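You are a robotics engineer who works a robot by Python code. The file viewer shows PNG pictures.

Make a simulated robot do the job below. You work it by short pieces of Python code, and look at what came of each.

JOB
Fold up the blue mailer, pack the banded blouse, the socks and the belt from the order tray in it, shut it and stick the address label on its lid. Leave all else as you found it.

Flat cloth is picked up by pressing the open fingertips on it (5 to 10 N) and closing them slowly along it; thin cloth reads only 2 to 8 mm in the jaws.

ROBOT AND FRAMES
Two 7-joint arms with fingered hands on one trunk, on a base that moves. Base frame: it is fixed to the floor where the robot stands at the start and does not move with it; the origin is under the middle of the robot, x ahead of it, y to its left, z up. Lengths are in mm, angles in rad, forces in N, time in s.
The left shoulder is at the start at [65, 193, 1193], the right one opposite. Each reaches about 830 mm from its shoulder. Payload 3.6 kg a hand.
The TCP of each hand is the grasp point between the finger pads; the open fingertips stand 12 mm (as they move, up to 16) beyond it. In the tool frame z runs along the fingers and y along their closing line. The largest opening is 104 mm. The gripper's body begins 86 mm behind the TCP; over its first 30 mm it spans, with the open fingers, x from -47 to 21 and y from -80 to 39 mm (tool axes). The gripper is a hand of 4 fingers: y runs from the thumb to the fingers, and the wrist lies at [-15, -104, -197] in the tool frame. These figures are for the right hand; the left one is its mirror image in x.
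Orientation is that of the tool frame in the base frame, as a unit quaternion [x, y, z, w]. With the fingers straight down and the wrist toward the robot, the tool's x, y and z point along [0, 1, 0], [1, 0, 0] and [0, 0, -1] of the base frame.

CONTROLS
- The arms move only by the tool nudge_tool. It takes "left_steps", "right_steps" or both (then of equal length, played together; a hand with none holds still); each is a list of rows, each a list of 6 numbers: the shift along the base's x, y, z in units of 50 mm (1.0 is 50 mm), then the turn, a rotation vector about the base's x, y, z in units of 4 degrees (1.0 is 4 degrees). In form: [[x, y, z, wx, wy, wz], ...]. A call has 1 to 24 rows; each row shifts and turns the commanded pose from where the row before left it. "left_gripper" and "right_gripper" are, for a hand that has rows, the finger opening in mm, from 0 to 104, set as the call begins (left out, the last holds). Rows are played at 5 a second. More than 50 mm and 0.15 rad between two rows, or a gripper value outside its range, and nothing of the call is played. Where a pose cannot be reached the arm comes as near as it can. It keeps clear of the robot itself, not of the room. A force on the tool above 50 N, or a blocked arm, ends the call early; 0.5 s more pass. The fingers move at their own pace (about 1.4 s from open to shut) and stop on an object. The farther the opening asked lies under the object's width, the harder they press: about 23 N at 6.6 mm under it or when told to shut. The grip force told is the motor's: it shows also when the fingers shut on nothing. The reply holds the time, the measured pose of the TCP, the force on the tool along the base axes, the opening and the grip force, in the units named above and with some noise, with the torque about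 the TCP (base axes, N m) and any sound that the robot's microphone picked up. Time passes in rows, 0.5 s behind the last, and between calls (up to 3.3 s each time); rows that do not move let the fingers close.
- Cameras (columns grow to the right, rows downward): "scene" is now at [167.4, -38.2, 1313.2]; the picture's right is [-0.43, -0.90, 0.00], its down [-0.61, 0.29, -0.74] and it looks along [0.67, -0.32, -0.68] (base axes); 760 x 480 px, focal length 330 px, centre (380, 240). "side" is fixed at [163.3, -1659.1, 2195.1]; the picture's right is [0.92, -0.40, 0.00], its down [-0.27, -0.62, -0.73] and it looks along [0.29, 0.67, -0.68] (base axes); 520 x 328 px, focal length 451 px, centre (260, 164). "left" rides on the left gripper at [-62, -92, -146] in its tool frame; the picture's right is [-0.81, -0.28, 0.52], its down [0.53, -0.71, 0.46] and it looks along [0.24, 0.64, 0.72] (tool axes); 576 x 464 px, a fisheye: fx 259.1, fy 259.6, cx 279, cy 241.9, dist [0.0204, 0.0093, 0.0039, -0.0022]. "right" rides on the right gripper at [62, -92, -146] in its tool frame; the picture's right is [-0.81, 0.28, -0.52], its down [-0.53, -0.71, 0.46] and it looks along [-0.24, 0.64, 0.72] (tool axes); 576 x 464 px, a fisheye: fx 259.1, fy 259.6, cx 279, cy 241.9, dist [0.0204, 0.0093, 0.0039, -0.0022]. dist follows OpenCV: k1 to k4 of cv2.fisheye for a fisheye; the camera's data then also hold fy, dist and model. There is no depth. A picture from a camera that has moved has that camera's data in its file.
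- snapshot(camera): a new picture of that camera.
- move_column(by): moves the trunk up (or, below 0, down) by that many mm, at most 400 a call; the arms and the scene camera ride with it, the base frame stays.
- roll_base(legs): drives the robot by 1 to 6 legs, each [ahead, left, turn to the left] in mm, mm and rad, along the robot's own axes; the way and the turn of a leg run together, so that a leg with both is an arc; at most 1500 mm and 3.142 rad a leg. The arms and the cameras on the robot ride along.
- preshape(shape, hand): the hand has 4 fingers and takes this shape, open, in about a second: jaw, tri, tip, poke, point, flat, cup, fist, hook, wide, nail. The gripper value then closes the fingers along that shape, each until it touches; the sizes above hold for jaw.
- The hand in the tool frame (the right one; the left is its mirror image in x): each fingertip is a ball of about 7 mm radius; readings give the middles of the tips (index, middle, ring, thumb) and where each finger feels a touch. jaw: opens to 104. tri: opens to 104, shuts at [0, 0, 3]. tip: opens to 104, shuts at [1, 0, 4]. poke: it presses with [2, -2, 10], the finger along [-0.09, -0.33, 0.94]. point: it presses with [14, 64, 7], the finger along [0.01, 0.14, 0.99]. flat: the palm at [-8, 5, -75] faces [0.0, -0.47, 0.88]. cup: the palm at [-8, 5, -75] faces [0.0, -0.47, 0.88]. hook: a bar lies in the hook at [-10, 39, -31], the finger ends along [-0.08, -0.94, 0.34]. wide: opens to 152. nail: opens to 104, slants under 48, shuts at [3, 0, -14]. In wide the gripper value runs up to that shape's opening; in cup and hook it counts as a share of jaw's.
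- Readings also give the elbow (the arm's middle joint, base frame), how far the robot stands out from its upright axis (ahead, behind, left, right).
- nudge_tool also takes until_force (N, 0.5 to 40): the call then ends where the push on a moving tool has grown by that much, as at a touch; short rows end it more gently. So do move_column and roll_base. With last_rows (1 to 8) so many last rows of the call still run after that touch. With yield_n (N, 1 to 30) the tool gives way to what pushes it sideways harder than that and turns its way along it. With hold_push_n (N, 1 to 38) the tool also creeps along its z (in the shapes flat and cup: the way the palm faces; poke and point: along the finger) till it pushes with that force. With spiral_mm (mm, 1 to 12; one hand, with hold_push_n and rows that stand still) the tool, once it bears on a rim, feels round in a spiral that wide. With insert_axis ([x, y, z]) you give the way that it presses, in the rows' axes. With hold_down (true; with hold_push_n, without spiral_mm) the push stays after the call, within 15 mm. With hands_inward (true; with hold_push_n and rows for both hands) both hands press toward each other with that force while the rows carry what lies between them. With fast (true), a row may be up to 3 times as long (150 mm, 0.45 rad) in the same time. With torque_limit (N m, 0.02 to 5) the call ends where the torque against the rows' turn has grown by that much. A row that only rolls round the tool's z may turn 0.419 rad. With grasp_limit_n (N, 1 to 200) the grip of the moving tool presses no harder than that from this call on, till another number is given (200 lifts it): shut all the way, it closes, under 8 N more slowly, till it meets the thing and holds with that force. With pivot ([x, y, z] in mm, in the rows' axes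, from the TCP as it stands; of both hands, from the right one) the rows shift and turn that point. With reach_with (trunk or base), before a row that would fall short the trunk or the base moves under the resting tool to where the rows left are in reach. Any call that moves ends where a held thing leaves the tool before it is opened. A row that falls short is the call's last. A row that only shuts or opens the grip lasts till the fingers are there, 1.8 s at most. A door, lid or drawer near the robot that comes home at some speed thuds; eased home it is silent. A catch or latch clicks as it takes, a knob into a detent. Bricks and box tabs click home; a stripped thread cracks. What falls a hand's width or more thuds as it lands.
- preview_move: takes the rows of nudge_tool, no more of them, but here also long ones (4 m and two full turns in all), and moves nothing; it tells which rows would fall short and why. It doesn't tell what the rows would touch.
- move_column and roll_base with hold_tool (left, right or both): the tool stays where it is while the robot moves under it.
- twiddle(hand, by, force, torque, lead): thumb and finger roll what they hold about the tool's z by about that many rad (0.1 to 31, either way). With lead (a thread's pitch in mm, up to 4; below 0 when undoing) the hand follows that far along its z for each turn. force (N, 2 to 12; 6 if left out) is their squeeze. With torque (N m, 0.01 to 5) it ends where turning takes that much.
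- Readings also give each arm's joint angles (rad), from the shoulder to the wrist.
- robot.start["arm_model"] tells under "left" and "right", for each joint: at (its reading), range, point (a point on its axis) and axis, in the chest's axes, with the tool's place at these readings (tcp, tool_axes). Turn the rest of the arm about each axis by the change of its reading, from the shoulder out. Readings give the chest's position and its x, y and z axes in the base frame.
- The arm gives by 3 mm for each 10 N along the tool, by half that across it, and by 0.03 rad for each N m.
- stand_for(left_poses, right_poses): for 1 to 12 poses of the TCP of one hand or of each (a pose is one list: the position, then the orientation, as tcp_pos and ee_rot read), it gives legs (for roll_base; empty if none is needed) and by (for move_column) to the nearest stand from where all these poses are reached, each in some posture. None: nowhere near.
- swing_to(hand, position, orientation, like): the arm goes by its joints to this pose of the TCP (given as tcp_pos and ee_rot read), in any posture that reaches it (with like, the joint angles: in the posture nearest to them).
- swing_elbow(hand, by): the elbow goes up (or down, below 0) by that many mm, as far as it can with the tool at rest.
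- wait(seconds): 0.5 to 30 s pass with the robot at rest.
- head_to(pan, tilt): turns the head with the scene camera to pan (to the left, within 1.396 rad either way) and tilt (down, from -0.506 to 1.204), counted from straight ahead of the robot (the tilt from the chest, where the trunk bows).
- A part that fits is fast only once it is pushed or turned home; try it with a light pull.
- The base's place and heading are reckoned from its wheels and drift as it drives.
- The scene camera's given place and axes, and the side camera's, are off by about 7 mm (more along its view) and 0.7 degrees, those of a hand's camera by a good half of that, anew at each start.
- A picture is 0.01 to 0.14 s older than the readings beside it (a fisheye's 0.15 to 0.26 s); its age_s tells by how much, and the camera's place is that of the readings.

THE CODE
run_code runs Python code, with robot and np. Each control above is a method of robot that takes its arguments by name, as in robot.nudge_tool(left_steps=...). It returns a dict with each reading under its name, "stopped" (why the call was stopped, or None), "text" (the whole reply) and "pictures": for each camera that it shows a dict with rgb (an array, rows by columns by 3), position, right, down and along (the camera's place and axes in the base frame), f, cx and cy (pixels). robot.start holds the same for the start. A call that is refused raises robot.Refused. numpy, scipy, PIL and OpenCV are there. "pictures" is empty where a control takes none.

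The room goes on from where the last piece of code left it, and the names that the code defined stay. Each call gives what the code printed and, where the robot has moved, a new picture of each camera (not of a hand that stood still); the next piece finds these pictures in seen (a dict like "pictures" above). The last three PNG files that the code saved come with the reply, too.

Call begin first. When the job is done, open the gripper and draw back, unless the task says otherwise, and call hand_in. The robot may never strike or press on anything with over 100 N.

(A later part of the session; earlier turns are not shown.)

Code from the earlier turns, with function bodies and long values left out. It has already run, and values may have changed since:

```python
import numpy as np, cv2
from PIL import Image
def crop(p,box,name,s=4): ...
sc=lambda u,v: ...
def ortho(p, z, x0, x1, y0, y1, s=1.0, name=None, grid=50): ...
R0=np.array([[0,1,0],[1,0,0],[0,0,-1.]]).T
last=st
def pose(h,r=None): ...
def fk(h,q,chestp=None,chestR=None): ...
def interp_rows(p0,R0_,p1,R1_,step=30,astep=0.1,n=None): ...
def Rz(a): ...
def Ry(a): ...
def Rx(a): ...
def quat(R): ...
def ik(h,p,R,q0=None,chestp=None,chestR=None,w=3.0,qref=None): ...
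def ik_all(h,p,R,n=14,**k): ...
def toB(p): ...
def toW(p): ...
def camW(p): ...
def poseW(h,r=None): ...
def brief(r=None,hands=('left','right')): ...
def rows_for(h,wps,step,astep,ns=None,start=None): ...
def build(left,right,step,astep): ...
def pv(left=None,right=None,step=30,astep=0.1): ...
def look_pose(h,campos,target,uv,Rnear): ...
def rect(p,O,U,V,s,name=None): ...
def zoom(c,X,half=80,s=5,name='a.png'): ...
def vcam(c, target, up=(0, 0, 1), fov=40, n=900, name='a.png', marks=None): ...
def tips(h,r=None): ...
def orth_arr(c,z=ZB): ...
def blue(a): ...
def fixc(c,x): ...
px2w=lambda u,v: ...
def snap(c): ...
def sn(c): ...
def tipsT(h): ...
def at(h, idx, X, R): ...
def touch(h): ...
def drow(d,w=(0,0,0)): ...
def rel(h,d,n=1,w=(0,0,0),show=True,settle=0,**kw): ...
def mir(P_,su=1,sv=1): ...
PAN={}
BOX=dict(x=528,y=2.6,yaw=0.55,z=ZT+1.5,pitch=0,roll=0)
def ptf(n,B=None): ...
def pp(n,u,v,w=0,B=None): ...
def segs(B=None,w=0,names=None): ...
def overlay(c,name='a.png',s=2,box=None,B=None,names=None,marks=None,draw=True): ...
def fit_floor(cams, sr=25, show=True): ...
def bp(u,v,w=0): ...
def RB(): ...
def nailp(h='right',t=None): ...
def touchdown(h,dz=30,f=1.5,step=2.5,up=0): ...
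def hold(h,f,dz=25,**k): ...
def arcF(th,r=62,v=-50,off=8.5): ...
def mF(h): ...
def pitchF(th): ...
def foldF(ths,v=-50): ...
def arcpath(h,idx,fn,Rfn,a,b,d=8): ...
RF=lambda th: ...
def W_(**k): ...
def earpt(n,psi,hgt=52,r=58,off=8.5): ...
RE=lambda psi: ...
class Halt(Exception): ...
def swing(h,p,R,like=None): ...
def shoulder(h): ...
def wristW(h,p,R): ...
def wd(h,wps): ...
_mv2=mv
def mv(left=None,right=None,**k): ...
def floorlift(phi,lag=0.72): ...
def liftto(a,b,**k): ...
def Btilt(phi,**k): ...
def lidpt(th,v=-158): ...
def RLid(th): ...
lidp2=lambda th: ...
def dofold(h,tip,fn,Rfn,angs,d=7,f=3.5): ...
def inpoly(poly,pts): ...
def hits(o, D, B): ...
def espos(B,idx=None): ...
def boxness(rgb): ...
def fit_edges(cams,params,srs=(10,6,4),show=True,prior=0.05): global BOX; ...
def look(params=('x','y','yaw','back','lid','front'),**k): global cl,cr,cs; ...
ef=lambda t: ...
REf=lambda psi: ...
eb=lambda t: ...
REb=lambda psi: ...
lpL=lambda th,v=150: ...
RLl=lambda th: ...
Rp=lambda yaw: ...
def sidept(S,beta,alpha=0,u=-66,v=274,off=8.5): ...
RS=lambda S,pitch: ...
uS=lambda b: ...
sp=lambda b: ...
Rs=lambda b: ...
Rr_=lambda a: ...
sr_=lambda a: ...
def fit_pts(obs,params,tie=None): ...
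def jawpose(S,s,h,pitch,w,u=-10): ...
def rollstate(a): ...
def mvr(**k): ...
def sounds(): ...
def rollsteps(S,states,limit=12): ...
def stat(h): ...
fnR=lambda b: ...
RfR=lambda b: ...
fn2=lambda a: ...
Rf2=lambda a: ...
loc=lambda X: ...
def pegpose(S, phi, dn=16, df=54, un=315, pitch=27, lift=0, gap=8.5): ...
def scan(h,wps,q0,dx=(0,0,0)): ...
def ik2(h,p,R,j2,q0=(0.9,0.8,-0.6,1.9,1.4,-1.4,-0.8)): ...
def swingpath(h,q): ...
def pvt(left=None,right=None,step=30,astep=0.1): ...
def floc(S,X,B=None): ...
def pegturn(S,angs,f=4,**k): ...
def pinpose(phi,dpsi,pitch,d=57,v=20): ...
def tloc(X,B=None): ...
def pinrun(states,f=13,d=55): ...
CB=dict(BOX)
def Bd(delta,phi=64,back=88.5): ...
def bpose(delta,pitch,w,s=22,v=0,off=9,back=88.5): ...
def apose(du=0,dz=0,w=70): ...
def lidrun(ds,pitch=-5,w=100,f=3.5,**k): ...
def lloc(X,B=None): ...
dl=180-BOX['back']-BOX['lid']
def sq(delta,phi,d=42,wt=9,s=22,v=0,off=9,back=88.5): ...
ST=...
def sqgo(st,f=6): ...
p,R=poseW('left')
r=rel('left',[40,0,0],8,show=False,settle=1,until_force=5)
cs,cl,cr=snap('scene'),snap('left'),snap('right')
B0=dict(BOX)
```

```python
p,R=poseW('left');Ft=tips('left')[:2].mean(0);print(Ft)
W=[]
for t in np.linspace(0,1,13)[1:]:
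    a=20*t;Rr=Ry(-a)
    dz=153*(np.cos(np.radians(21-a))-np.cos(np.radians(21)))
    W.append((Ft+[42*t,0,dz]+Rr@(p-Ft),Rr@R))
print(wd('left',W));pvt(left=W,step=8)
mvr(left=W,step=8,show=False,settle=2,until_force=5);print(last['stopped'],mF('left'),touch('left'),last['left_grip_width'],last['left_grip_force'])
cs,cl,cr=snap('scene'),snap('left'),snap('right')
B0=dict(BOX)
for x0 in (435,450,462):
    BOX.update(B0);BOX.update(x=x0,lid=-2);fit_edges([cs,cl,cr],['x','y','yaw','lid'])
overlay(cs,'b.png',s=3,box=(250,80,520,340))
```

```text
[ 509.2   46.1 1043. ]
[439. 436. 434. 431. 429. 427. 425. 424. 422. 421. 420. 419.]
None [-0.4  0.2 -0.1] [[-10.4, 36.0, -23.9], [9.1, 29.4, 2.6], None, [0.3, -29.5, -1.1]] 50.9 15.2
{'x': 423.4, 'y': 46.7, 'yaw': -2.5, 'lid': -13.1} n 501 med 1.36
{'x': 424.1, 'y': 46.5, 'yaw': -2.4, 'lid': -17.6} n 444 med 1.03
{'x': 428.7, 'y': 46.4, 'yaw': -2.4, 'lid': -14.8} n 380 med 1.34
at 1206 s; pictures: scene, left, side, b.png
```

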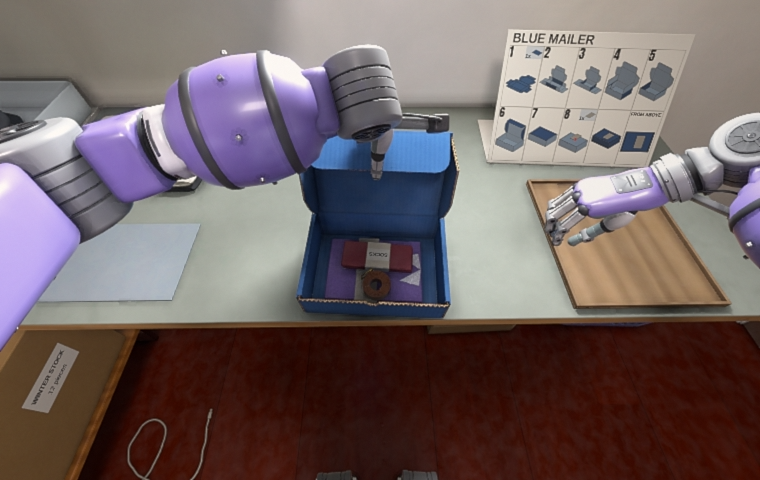

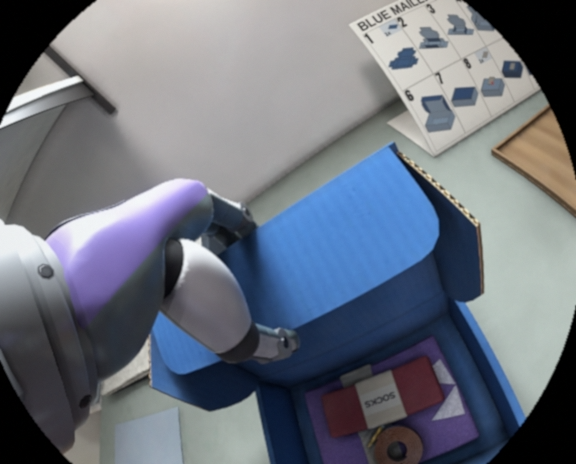

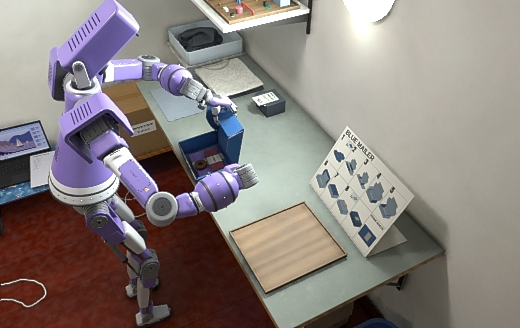

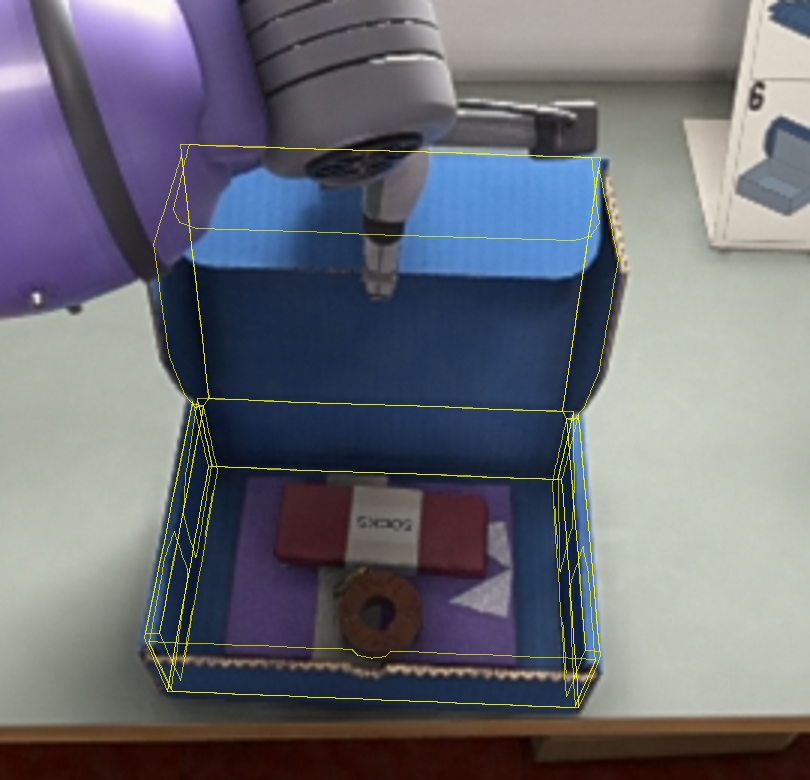

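```python
B0=dict(BOX)
for t0 in (112,122,132):
    BOX.update(B0);BOX.update(x=422,lid=-9,tuck=t0,back=86);fit_edges([cs,cl,cr],['x','y','yaw','lid','tuck'])
overlay(cl,'a.png',s=2)
for o in (58,66,76,88,100):
    rel('left',[-2,0,0],1,show=False,left_gripper=float(o),settle=1);print(o,last['left_grip_width'],touch('left'))
p,R=poseW('left');wl=[(p+[-6,0,25],R),(p+[-6,0,80],R),(np.array([440,260,1120]),Rz(-30)@Ry(-8)@R0)];pvt(left=wl)
mvr(left=wl[:2],step=10,show=False);mvr(left=wl[2],step=22,show=False,settle=1)
cs,cl,cr=snap('scene'),snap('left'),snap('right')
B0=dict(BOX)
for t0 in (66,76,86):
    BOX.update(B0);BOX.update(lid=-1,tuck=t0,back=88);fit_edges([cs,cl,cr],['x','y','yaw','lid','tuck'])
overlay(cl,'b.png',s=3,box=(270,40,530,340));overlay(cs,'c.png',s=3,box=(250,80,520,340))
```

```text
{'x': 423.4, 'y': 46.7, 'yaw': -2.6, 'lid': -13.6, 'tuck': 80.3} n 512 med 1.1
{'x': 423.4, 'y': 46.7, 'yaw': -2.7, 'lid': -9.5, 'tuck': 117.2} n 493 med 1.26
{'x': 423.5, 'y': 46.7, 'yaw': -2.7, 'lid': -8.9, 'tuck': 419.6} n 466 med 1.17
58 60.4 [[-9.3, 31.8, 2.7], [9.2, 33.4, 3.1], None, [0.9, -33.9, -6.1]]
66 66.0 None
76 77.1 None
88 88.1 None
100 97.2 None
{'x': 432.8, 'y': 46.5, 'yaw': -2.9, 'lid': -7.9, 'tuck': 85.9} n 908 med 0.97
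{'x': 432.9, 'y': 46.5, 'yaw': -2.9, 'lid': -7.9, 'tuck': 85.9} n 908 med 0.97
{'x': 432.8, 'y': 46.5, 'yaw': -2.8, 'lid': -7.9, 'tuck': 97.0} n 911 med 0.91
at 1216 s; pictures: scene, left, side, a.png, b.png, c.png
```

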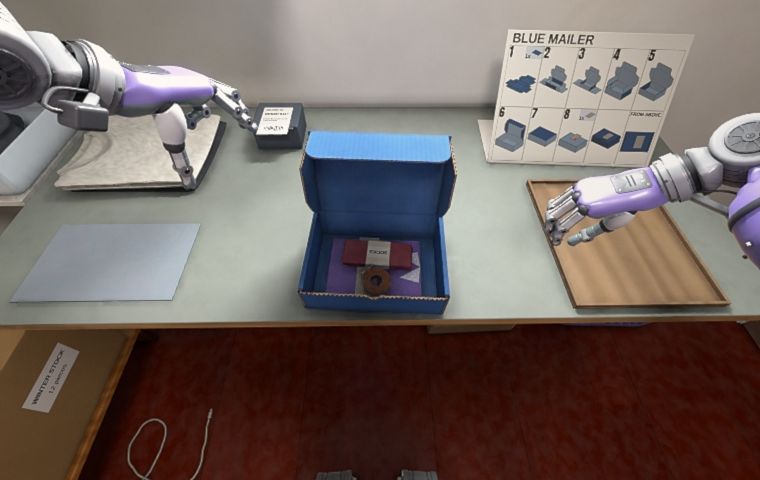

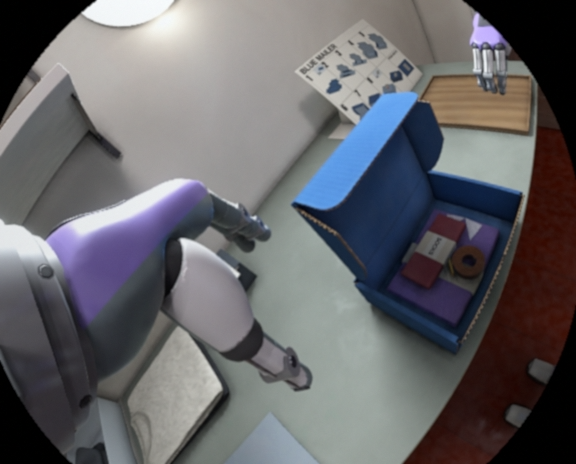

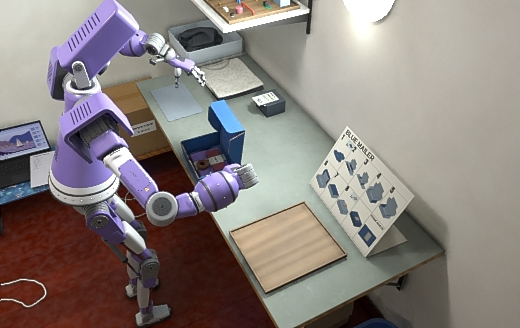

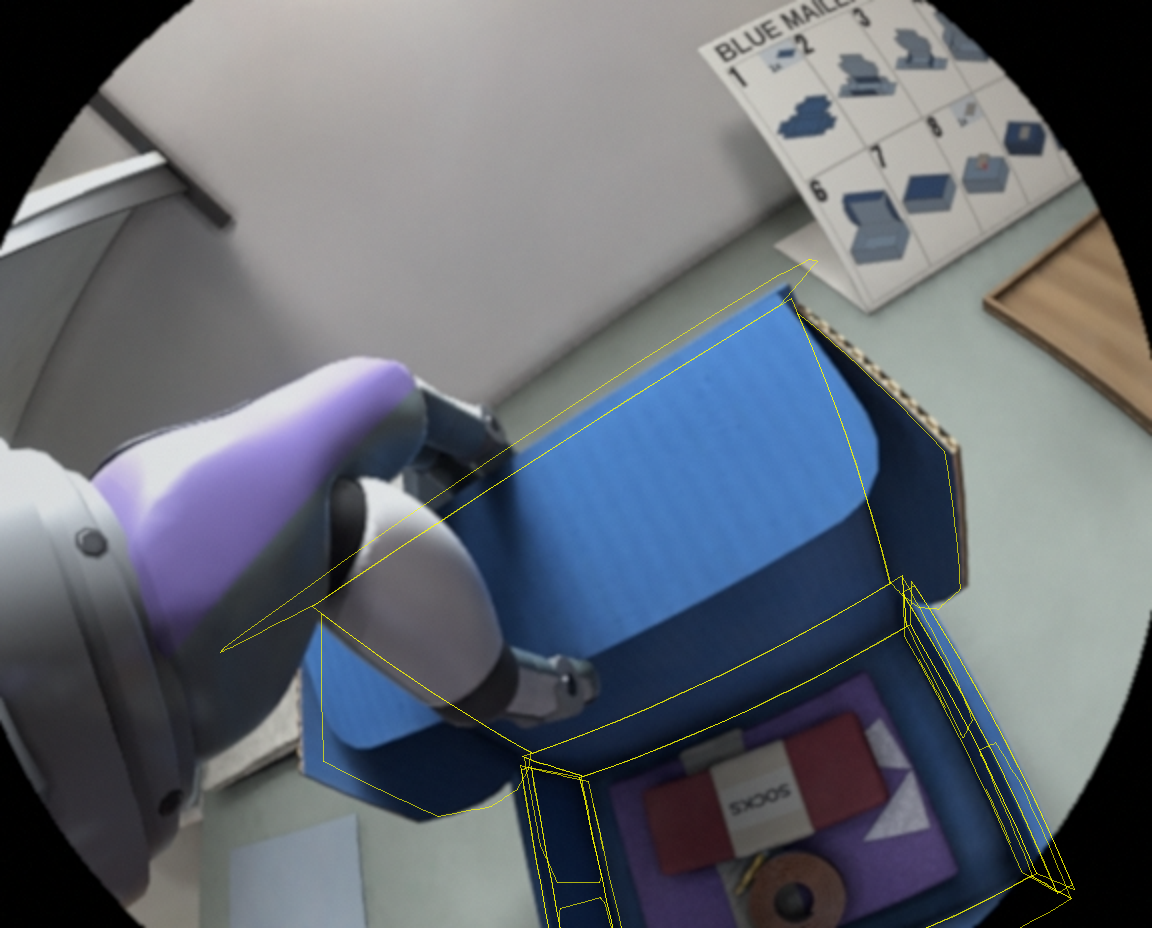

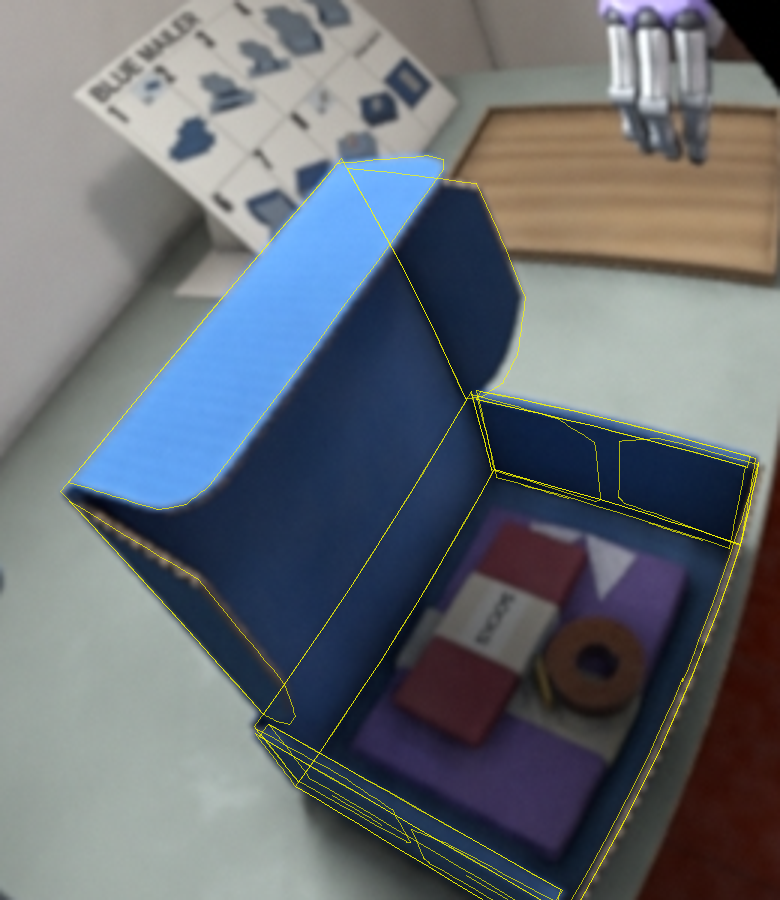

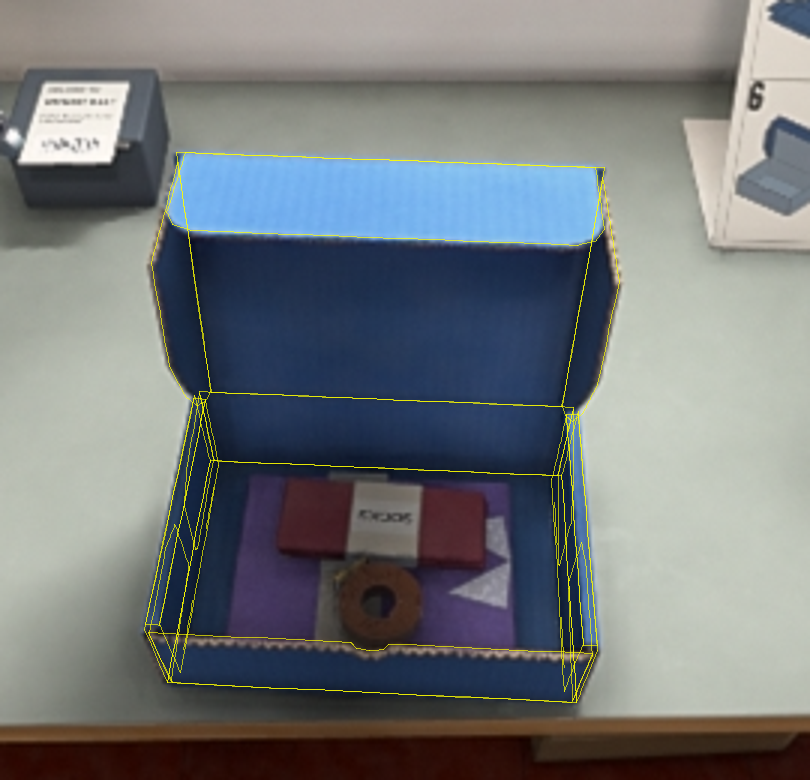

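```python
print(BOX)
NOM={k:BOX[k] for k in ('x','y','yaw','back','lid','tuck')}
ortho(cs,840,320,540,-110,200,3,'a.png')
Rh=RB()@Rz(90)@R0
wps=[(np.array([395,-160,985]),Rz(86)@Ry(-8)@R0),(bp(-44,-70,125),Rh)];pvt(right=wps+[(bp(-44,-68,28),Rh)])
mv(right=wps,step=22,show=False,rg=14,settle=1)
cr=snap('right');ortho(cr,840,320,540,-110,200,3,'b.png')
wg=pinpose(97,0,76,d=55);wpre=(wg[0]-wg[1][:,2]*42+[0,0,6],wg[1])
wl=[(np.array([440,110,1150]),RB()@Ry(-15)@R0),(np.array([430,70,1120]),RB()@Ry(-50)@R0),wpre,wg]
PB=[(97,0,76),(75,0,50),(55,1,25),(35,2,2),(18,3,-15)]
print([w[0].round() for w in wl],wd('left',wl+[pinpose(*a) for a in PB]));pv(left=wl+[pinpose(*a) for a in PB])
```

```text
{'x': 432.83408687707225, 'y': 46.477169498136526, 'yaw': -2.8362697441300826, 'z': 821.8, 'pitch': 0, 'roll': 0, 'front': 88, 'back': 88, 'lid': -7.902725480462839, 'tuck': 96.96758430346591, 'feL': 88.57765410720968, 'beL': 91, 'dustL': 86, 'sideL': 90, 'topL': 90, 'inL': 90, 'feR': 89, 'beR': 93, 'dustR': 85, 'sideR': 90, 'topR': 90, 'inR': 90}
[array([ 440,  110, 1150]), array([ 430,   70, 1120]), array([ 456.,   65., 1089.]), array([ 497.,   63., 1073.])] [297. 282. 383. 420. 419. 350. 360. 431. 503.]
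every row is in reach
at 1219 s; pictures: scene, right, side, a.png, b.png
```

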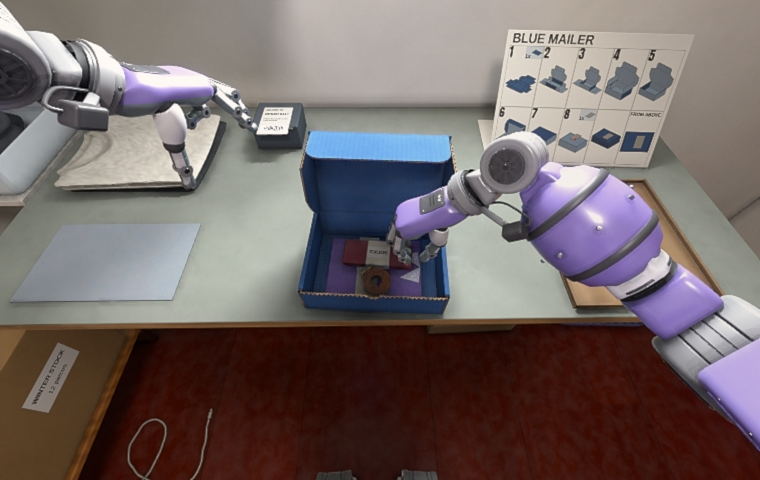

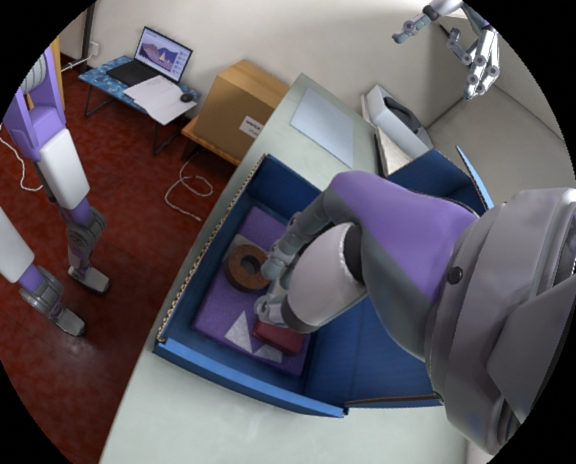

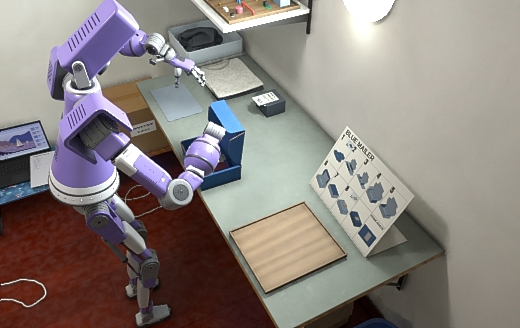

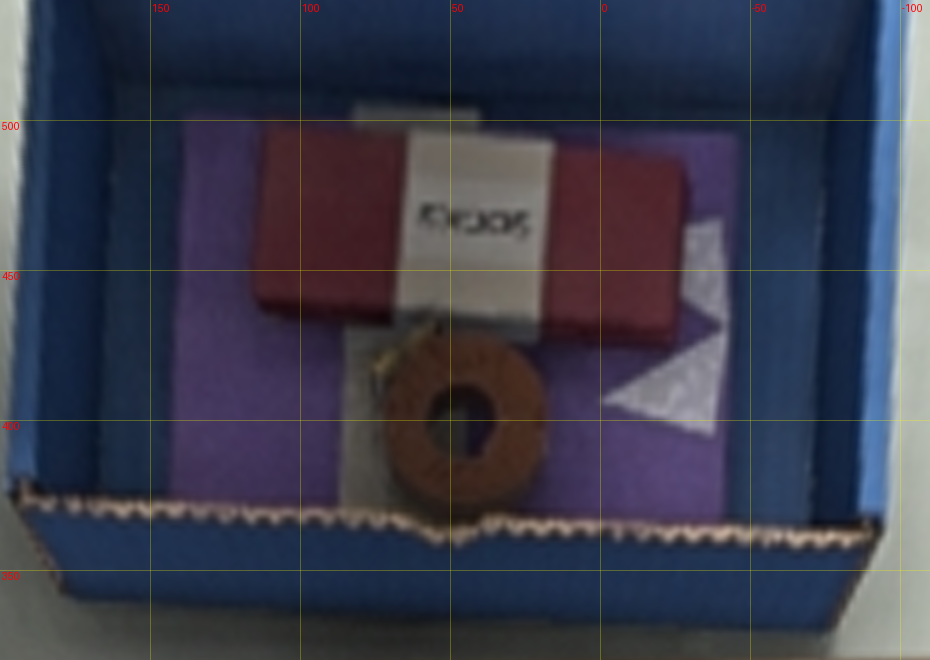

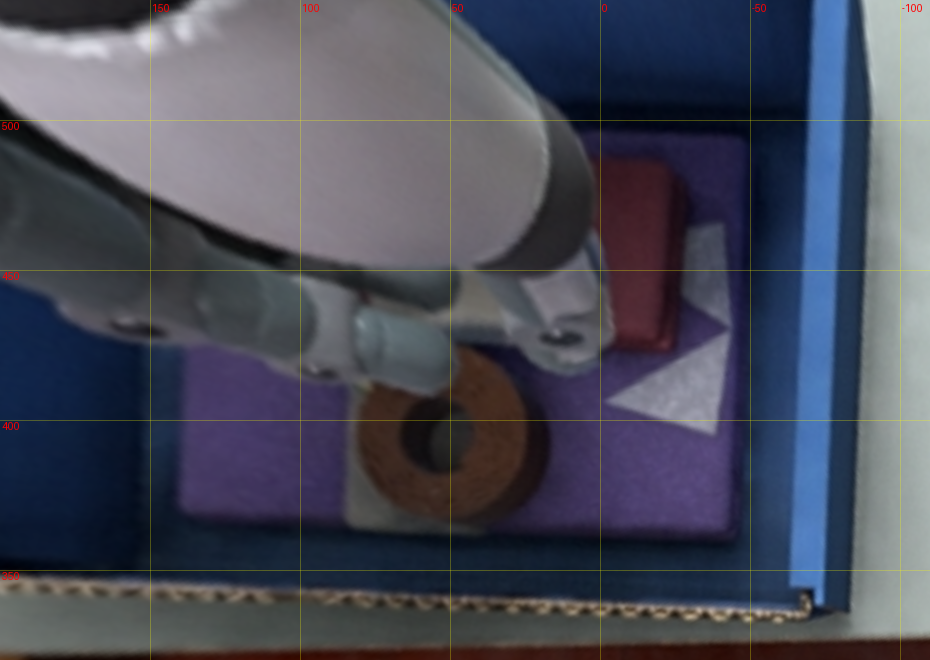

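```python
import inspect
print(BOX); print(NOM); print(CB)
print(poseW('left'), poseW('right'))
print(wl, wpre, wg, PB)
```

```text
{'x': 432.83408687707225, 'y': 46.477169498136526, 'yaw': -2.8362697441300826, 'z': 821.8, 'pitch': 0, 'roll': 0, 'front': 88, 'back': 88, 'lid': -7.902725480462839, 'tuck': 96.96758430346591, 'feL': 88.57765410720968, 'beL': 91, 'dustL': 86, 'sideL': 90, 'topL': 90, 'inL': 90, 'feR': 89, 'beR': 93, 'dustR': 85, 'sideR': 90, 'topR': 90, 'inR': 90}
{'x': 432.83408687707225, 'y': 46.477169498136526, 'yaw': -2.8362697441300826, 'back': 88, 'lid': -7.902725480462839, 'tuck': 96.96758430346591}
{'x': 420.35344902614554, 'y': 45.2511101377204, 'yaw': 0.40104821088597714, 'z': 821.8, 'pitch': 0, 'roll': 0, 'front': 88, 'back': 88.5, 'lid': -0.5, 'tuck': 65.89804889206972, 'feL': 88.57765410720968, 'beL': 91, 'dustL': 86, 'sideL': 90, 'topL': 90, 'inL': 90, 'feR': 89, 'beR': 93, 'dustR': 85, 'sideR': 90, 'topR': 90, 'inR': 90}
(array([ 444. ,  259. , 1120.4]), array([[ 0.5,  0.9,  0.1],
       [ 0.9, -0.5, -0.1],
       [-0. ,  0.1, -1. ]])) (array([388.6, -19.4, 944.3]), array([[-1. ,  0.1, -0. ],
       [ 0.1,  1. , -0. ],
       [ 0. , -0. , -1. ]]))
[(array([ 440,  110, 1150]), array([[ 0. ,  1. ,  0.3],
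       [ 1. , -0. , -0. ],
       [ 0. ,  0.3, -1. ]])), (array([ 430,   70, 1120]), array([[ 0. ,  0.6,  0.8],
       [ 1. , -0. , -0. ],
       [ 0. ,  0.8, -0.6]])), (array([ 456.3,   65.3, 1089. ]), array([[ 0. ,  0.2,  1. ],
       [ 1. , -0. , -0. ],
       [ 0. ,  1. , -0.2]])), (array([ 497. ,   63.3, 1072.8]), array([[ 0. ,  0.2,  1. ],
       [ 1. , -0. , -0. ],
       [ 0. ,  1. , -0.2]]))] (array([ 456.3,   65.3, 1089. ]), array([[ 0. ,  0.2,  1. ],
       [ 1. , -0. , -0. ],
       [ 0. ,  1. , -0.2]])) (array([ 497. ,   63.3, 1072.8]), array([[ 0. ,  0.2,  1. ],
       [ 1. , -0. , -0. ],
       [ 0. ,  1. , -0.2]])) [(97, 0, 76), (75, 0, 50), (55, 1, 25), (35, 2, 2), (18, 3, -15)]
at 1219 s; pictures: none, as the robot has not moved
```

```python
cs,cl,cr,cd=snap('scene'),snap('left'),snap('right'),snap('side')
from PIL import Image
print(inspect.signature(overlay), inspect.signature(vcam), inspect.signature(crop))
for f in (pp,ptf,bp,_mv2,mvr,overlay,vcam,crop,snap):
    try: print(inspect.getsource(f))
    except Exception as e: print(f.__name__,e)
print(PAN)
Image.fromarray(cs['rgb']).resize((1520,960),Image.LANCZOS).save('s.png')
Image.fromarray(cd['rgb']).resize((1560,984),Image.LANCZOS).save('d.png')
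Image.fromarray(cr['rgb']).resize((1152,928),Image.LANCZOS).save('r.png')
```

```text
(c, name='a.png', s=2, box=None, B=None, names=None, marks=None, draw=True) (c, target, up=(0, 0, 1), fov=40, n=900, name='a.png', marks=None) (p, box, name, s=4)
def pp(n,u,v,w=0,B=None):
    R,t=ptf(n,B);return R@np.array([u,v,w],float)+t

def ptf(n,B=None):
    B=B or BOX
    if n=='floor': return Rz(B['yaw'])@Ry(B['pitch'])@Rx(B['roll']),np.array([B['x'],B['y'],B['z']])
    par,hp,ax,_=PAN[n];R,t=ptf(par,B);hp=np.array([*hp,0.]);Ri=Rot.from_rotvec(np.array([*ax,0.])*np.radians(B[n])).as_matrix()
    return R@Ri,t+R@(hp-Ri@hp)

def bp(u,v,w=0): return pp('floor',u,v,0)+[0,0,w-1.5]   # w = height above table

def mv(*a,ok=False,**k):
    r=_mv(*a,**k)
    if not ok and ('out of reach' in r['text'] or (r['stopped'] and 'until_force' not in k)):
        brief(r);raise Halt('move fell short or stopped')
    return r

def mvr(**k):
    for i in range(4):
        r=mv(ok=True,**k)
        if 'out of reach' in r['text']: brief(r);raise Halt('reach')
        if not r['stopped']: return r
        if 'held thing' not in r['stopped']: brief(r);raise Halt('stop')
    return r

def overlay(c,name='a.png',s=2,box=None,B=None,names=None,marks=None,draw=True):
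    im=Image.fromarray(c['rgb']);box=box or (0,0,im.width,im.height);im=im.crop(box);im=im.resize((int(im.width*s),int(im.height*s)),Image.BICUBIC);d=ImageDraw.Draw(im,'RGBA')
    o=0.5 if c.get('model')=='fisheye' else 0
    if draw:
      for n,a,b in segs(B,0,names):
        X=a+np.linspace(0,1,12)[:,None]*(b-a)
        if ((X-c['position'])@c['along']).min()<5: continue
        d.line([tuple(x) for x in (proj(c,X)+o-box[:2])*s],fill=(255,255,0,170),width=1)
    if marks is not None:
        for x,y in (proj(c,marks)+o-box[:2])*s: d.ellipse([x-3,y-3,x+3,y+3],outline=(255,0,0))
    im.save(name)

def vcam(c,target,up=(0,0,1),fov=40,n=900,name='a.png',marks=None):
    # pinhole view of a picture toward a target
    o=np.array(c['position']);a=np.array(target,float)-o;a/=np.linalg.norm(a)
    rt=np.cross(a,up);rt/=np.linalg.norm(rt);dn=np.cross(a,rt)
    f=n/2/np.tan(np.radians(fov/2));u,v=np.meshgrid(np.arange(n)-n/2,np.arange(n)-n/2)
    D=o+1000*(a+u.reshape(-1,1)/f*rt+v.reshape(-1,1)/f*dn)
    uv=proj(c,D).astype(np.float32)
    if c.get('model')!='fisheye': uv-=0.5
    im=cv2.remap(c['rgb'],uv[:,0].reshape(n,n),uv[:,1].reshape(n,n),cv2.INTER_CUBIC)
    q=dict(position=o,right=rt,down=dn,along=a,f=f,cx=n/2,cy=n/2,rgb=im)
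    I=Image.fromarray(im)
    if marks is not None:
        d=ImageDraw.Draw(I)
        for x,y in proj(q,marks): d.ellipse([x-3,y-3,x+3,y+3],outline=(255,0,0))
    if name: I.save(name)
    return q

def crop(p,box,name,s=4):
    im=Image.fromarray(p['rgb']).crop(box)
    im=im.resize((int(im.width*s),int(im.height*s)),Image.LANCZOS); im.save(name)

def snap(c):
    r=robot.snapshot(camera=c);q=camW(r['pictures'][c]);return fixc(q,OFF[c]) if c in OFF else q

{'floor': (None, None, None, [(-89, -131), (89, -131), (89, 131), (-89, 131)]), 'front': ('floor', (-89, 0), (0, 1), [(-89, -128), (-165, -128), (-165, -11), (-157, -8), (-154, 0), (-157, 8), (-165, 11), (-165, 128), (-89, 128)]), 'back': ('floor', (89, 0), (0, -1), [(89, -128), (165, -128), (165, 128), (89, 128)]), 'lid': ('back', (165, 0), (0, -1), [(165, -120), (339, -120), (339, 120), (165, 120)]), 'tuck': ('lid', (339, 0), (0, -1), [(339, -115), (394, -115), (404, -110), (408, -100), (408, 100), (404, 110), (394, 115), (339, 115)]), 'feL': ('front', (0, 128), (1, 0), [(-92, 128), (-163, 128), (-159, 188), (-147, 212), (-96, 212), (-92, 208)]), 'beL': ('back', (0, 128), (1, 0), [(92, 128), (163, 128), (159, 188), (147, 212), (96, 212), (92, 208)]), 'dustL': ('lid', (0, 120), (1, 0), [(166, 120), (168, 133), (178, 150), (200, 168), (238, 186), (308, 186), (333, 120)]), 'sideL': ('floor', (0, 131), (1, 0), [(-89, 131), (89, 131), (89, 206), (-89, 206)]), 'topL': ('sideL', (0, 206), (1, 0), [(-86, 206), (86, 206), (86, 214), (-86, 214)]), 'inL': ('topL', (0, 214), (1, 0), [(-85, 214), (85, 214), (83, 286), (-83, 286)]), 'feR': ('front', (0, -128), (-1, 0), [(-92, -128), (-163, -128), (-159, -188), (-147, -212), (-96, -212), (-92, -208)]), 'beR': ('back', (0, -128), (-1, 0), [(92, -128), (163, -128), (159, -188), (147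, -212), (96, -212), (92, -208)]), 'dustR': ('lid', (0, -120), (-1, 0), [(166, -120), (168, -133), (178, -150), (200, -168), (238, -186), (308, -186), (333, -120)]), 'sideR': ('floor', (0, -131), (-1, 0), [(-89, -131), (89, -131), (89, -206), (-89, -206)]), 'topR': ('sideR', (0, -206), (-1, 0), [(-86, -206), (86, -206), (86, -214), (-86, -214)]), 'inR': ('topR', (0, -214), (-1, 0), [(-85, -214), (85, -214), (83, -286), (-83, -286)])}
at 1219 s; pictures: s.png, d.png, r.png
```

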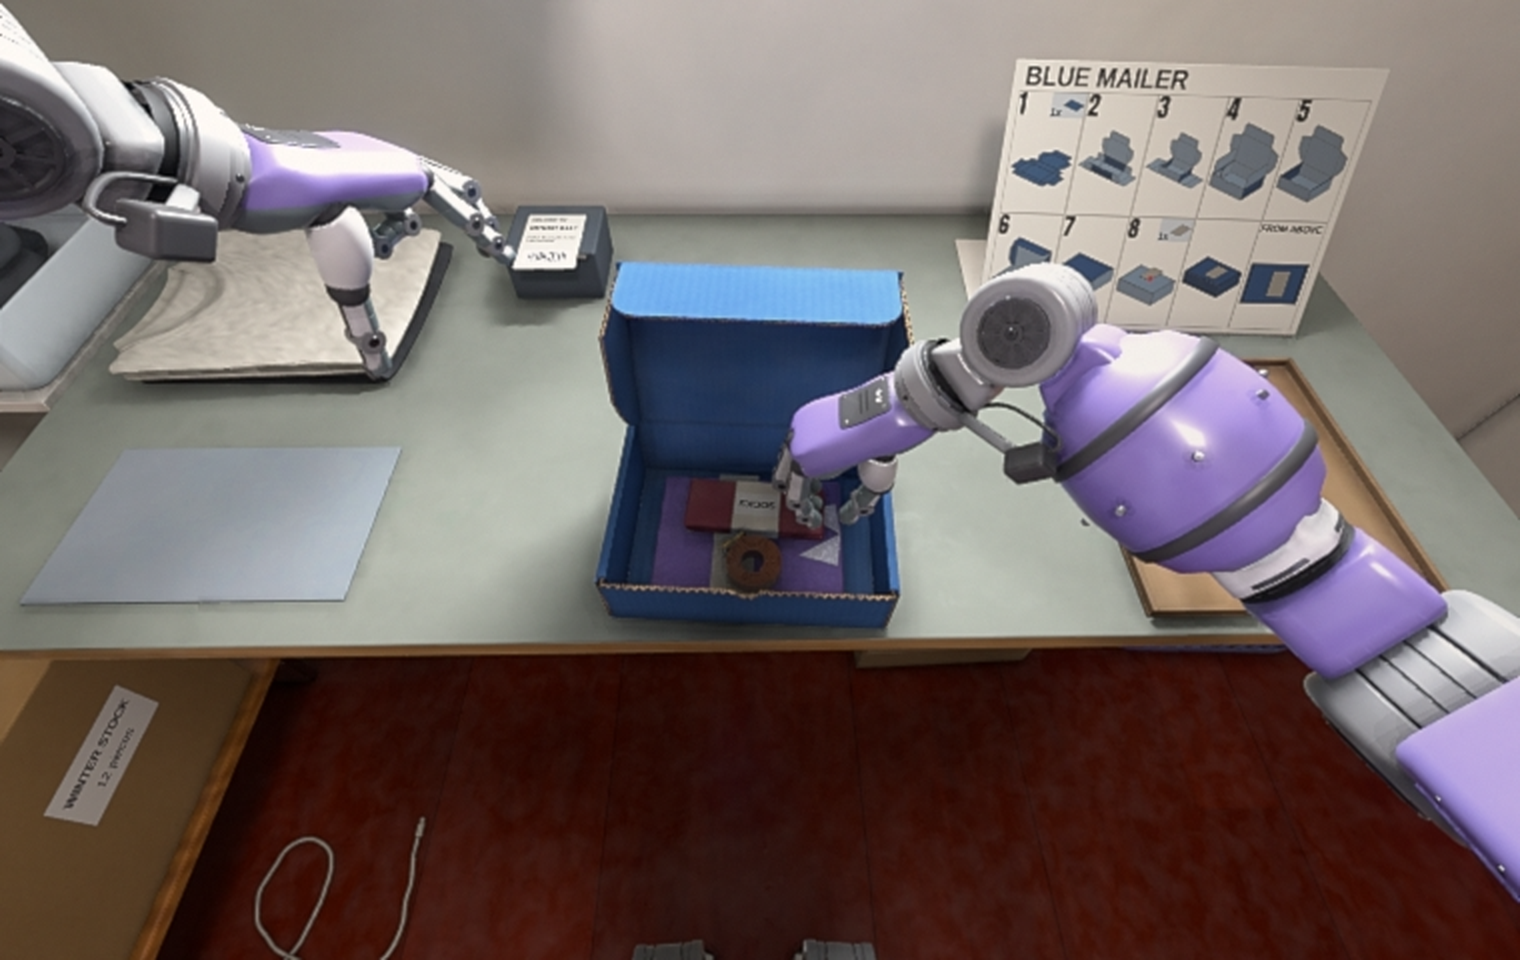

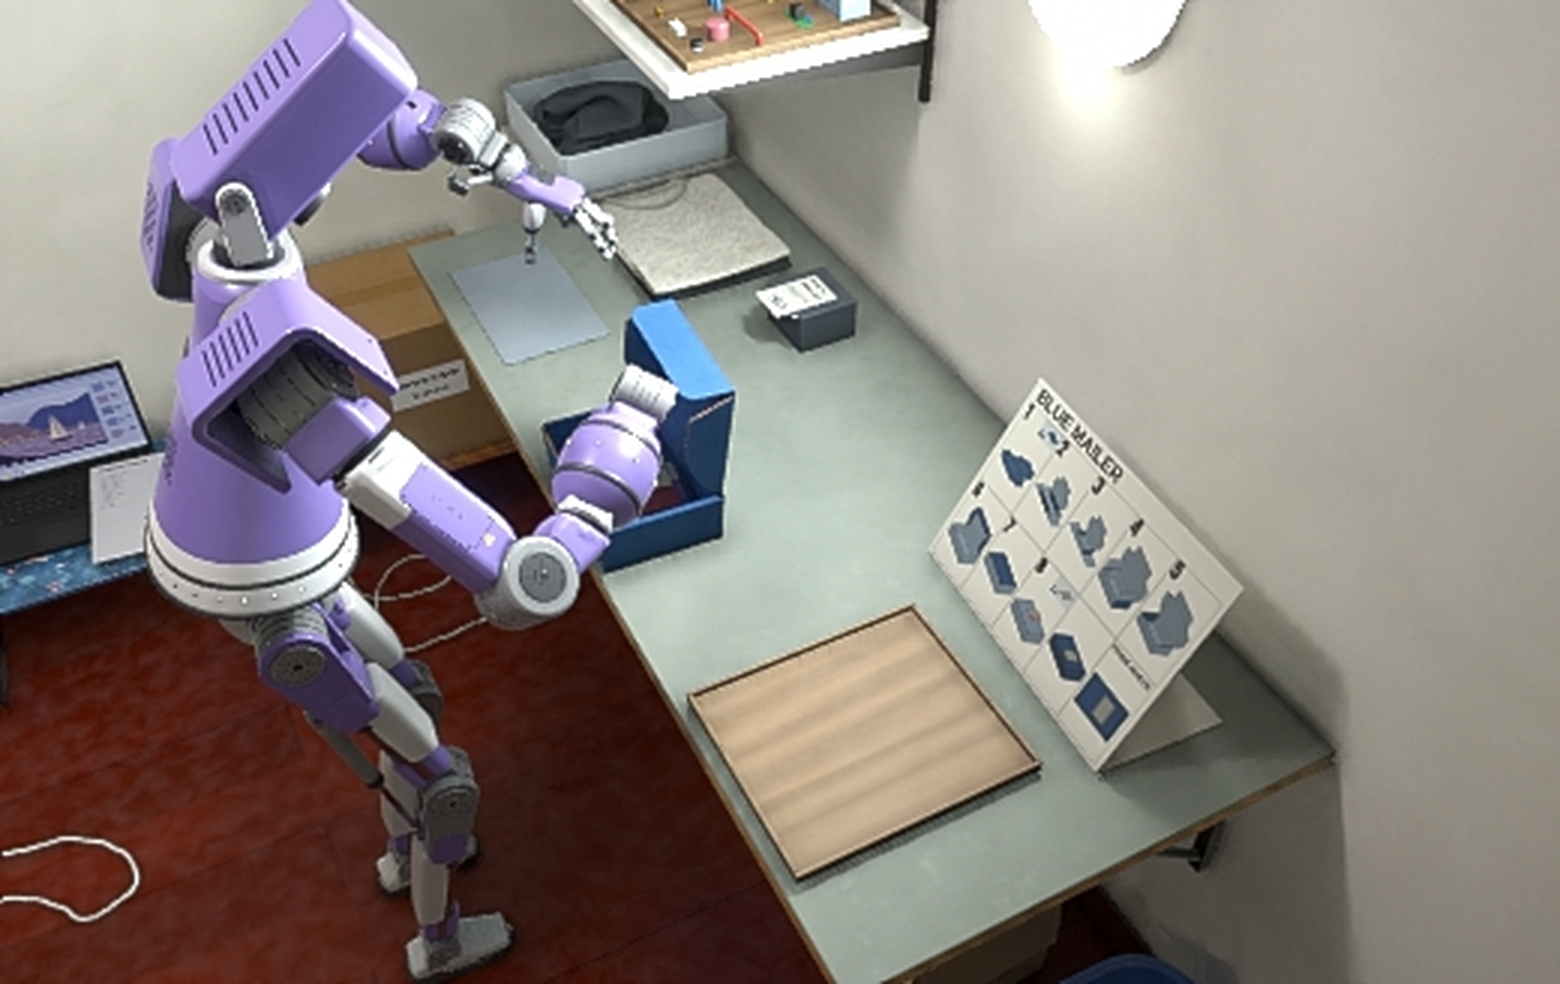

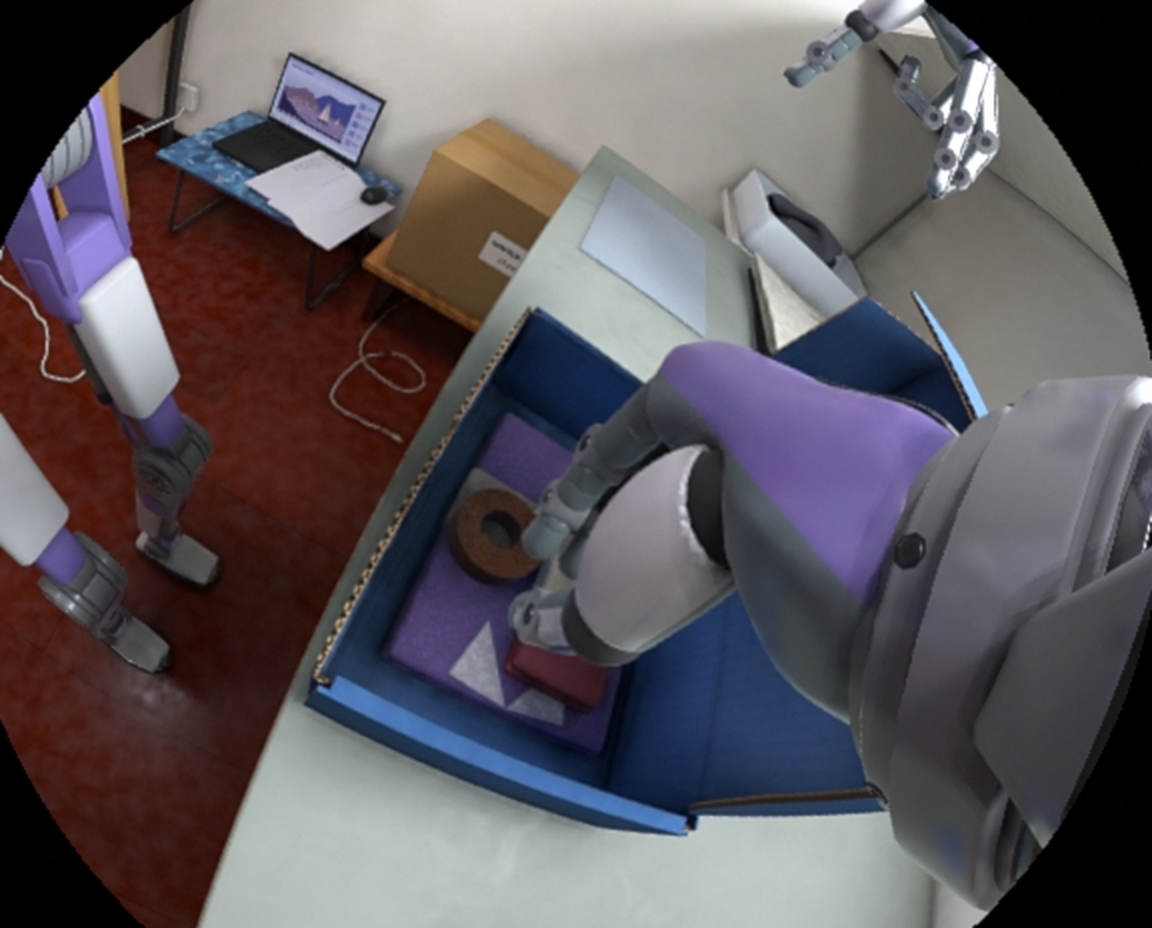

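```python
mv(right=(bp(-43,-70,45),Rh),step=15,until_force=2)
print(last['stopped'])
hold('right',14)
print(touch('right'),[loc(t) for t in tips('right')])
```

```text
t=1222.9 stop=None
 r pW=[383.5 -21.5 865.5] F=[ 0.3 -0.1  1. ] T=[0.0, 0.01, 0.04] w=14.3 gf=0.1
None
right holds [385.7 -21.4 851. ] [-1.5 -2.1 15. ]
[None, None, None, [4.2, -17.8, 11.6]] [array([-50. , -56.3,  27.2]), array([-32.3, -56.2,  27.1]), array([-17. , -54.8,  29.8]), array([-43.7, -84.1,  27.2])]
at 1226 s; pictures: scene, right, side
```

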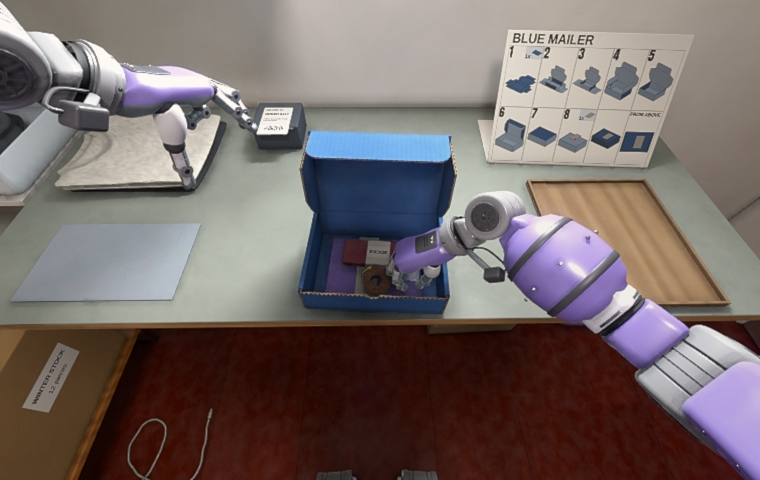

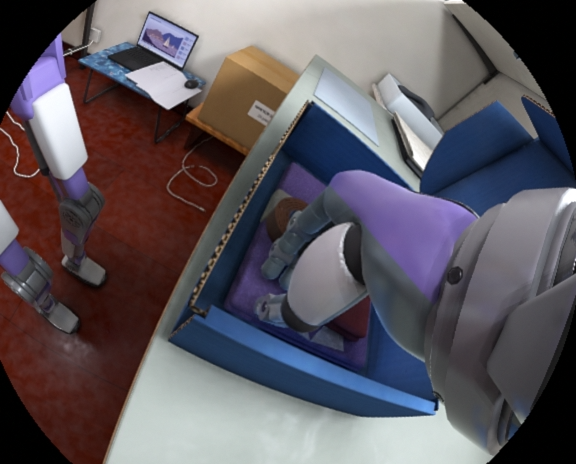

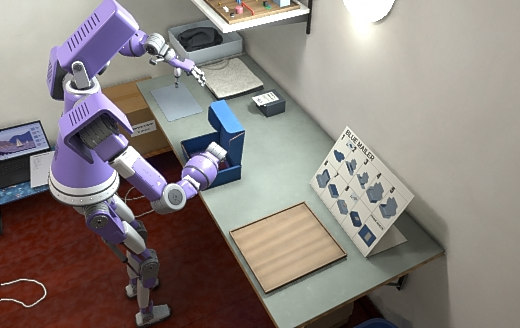

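```python
mv(left=wl[:-1],step=25,astep=0.12,lg=34,until_force=4,settle=2)
print(last['stopped'],last['left_joint angles'],last['left_elbow'] if 'left_elbow' in last else None)
look(('x','y','yaw','lid','tuck'))
print({k:round(BOX[k],1) for k in('x','y','yaw','back','lid','tuck')})
overlay(cl,'a.png',2);overlay(cs,'b.png',3,(200,60,560,340))
```

```text
t=1236.5 stop=None
 l pW=[ 455.8   65.5 1088.8] F=[ 0.6  0.2 -0.5] T=[0.02, -0.01, 0.0] w=34.1 gf=0.0
  * left_mean force: [0.36, -0.14, -0.22]
  * right_mean force: [-0.85, -1.41, 14.51]
  * right_still pressing with: 14
  * right_touch: [-, -, -, [4.5, -18.1, 12.4]]
None [1.117, 0.508, -1.862, 1.967, -1.133, -1.696, 1.813] [323.6, 85.9, 1134.2]
{'x': 436.3, 'y': 47.0, 'yaw': -2.5, 'lid': -6.4, 'tuck': 98.3} n 503 med 0.48
{'x': 436.3, 'y': 47.0, 'yaw': -2.5, 'back': 88, 'lid': -6.4, 'tuck': 98.3}
at 1237 s; pictures: scene, left, side, a.png, b.png
```

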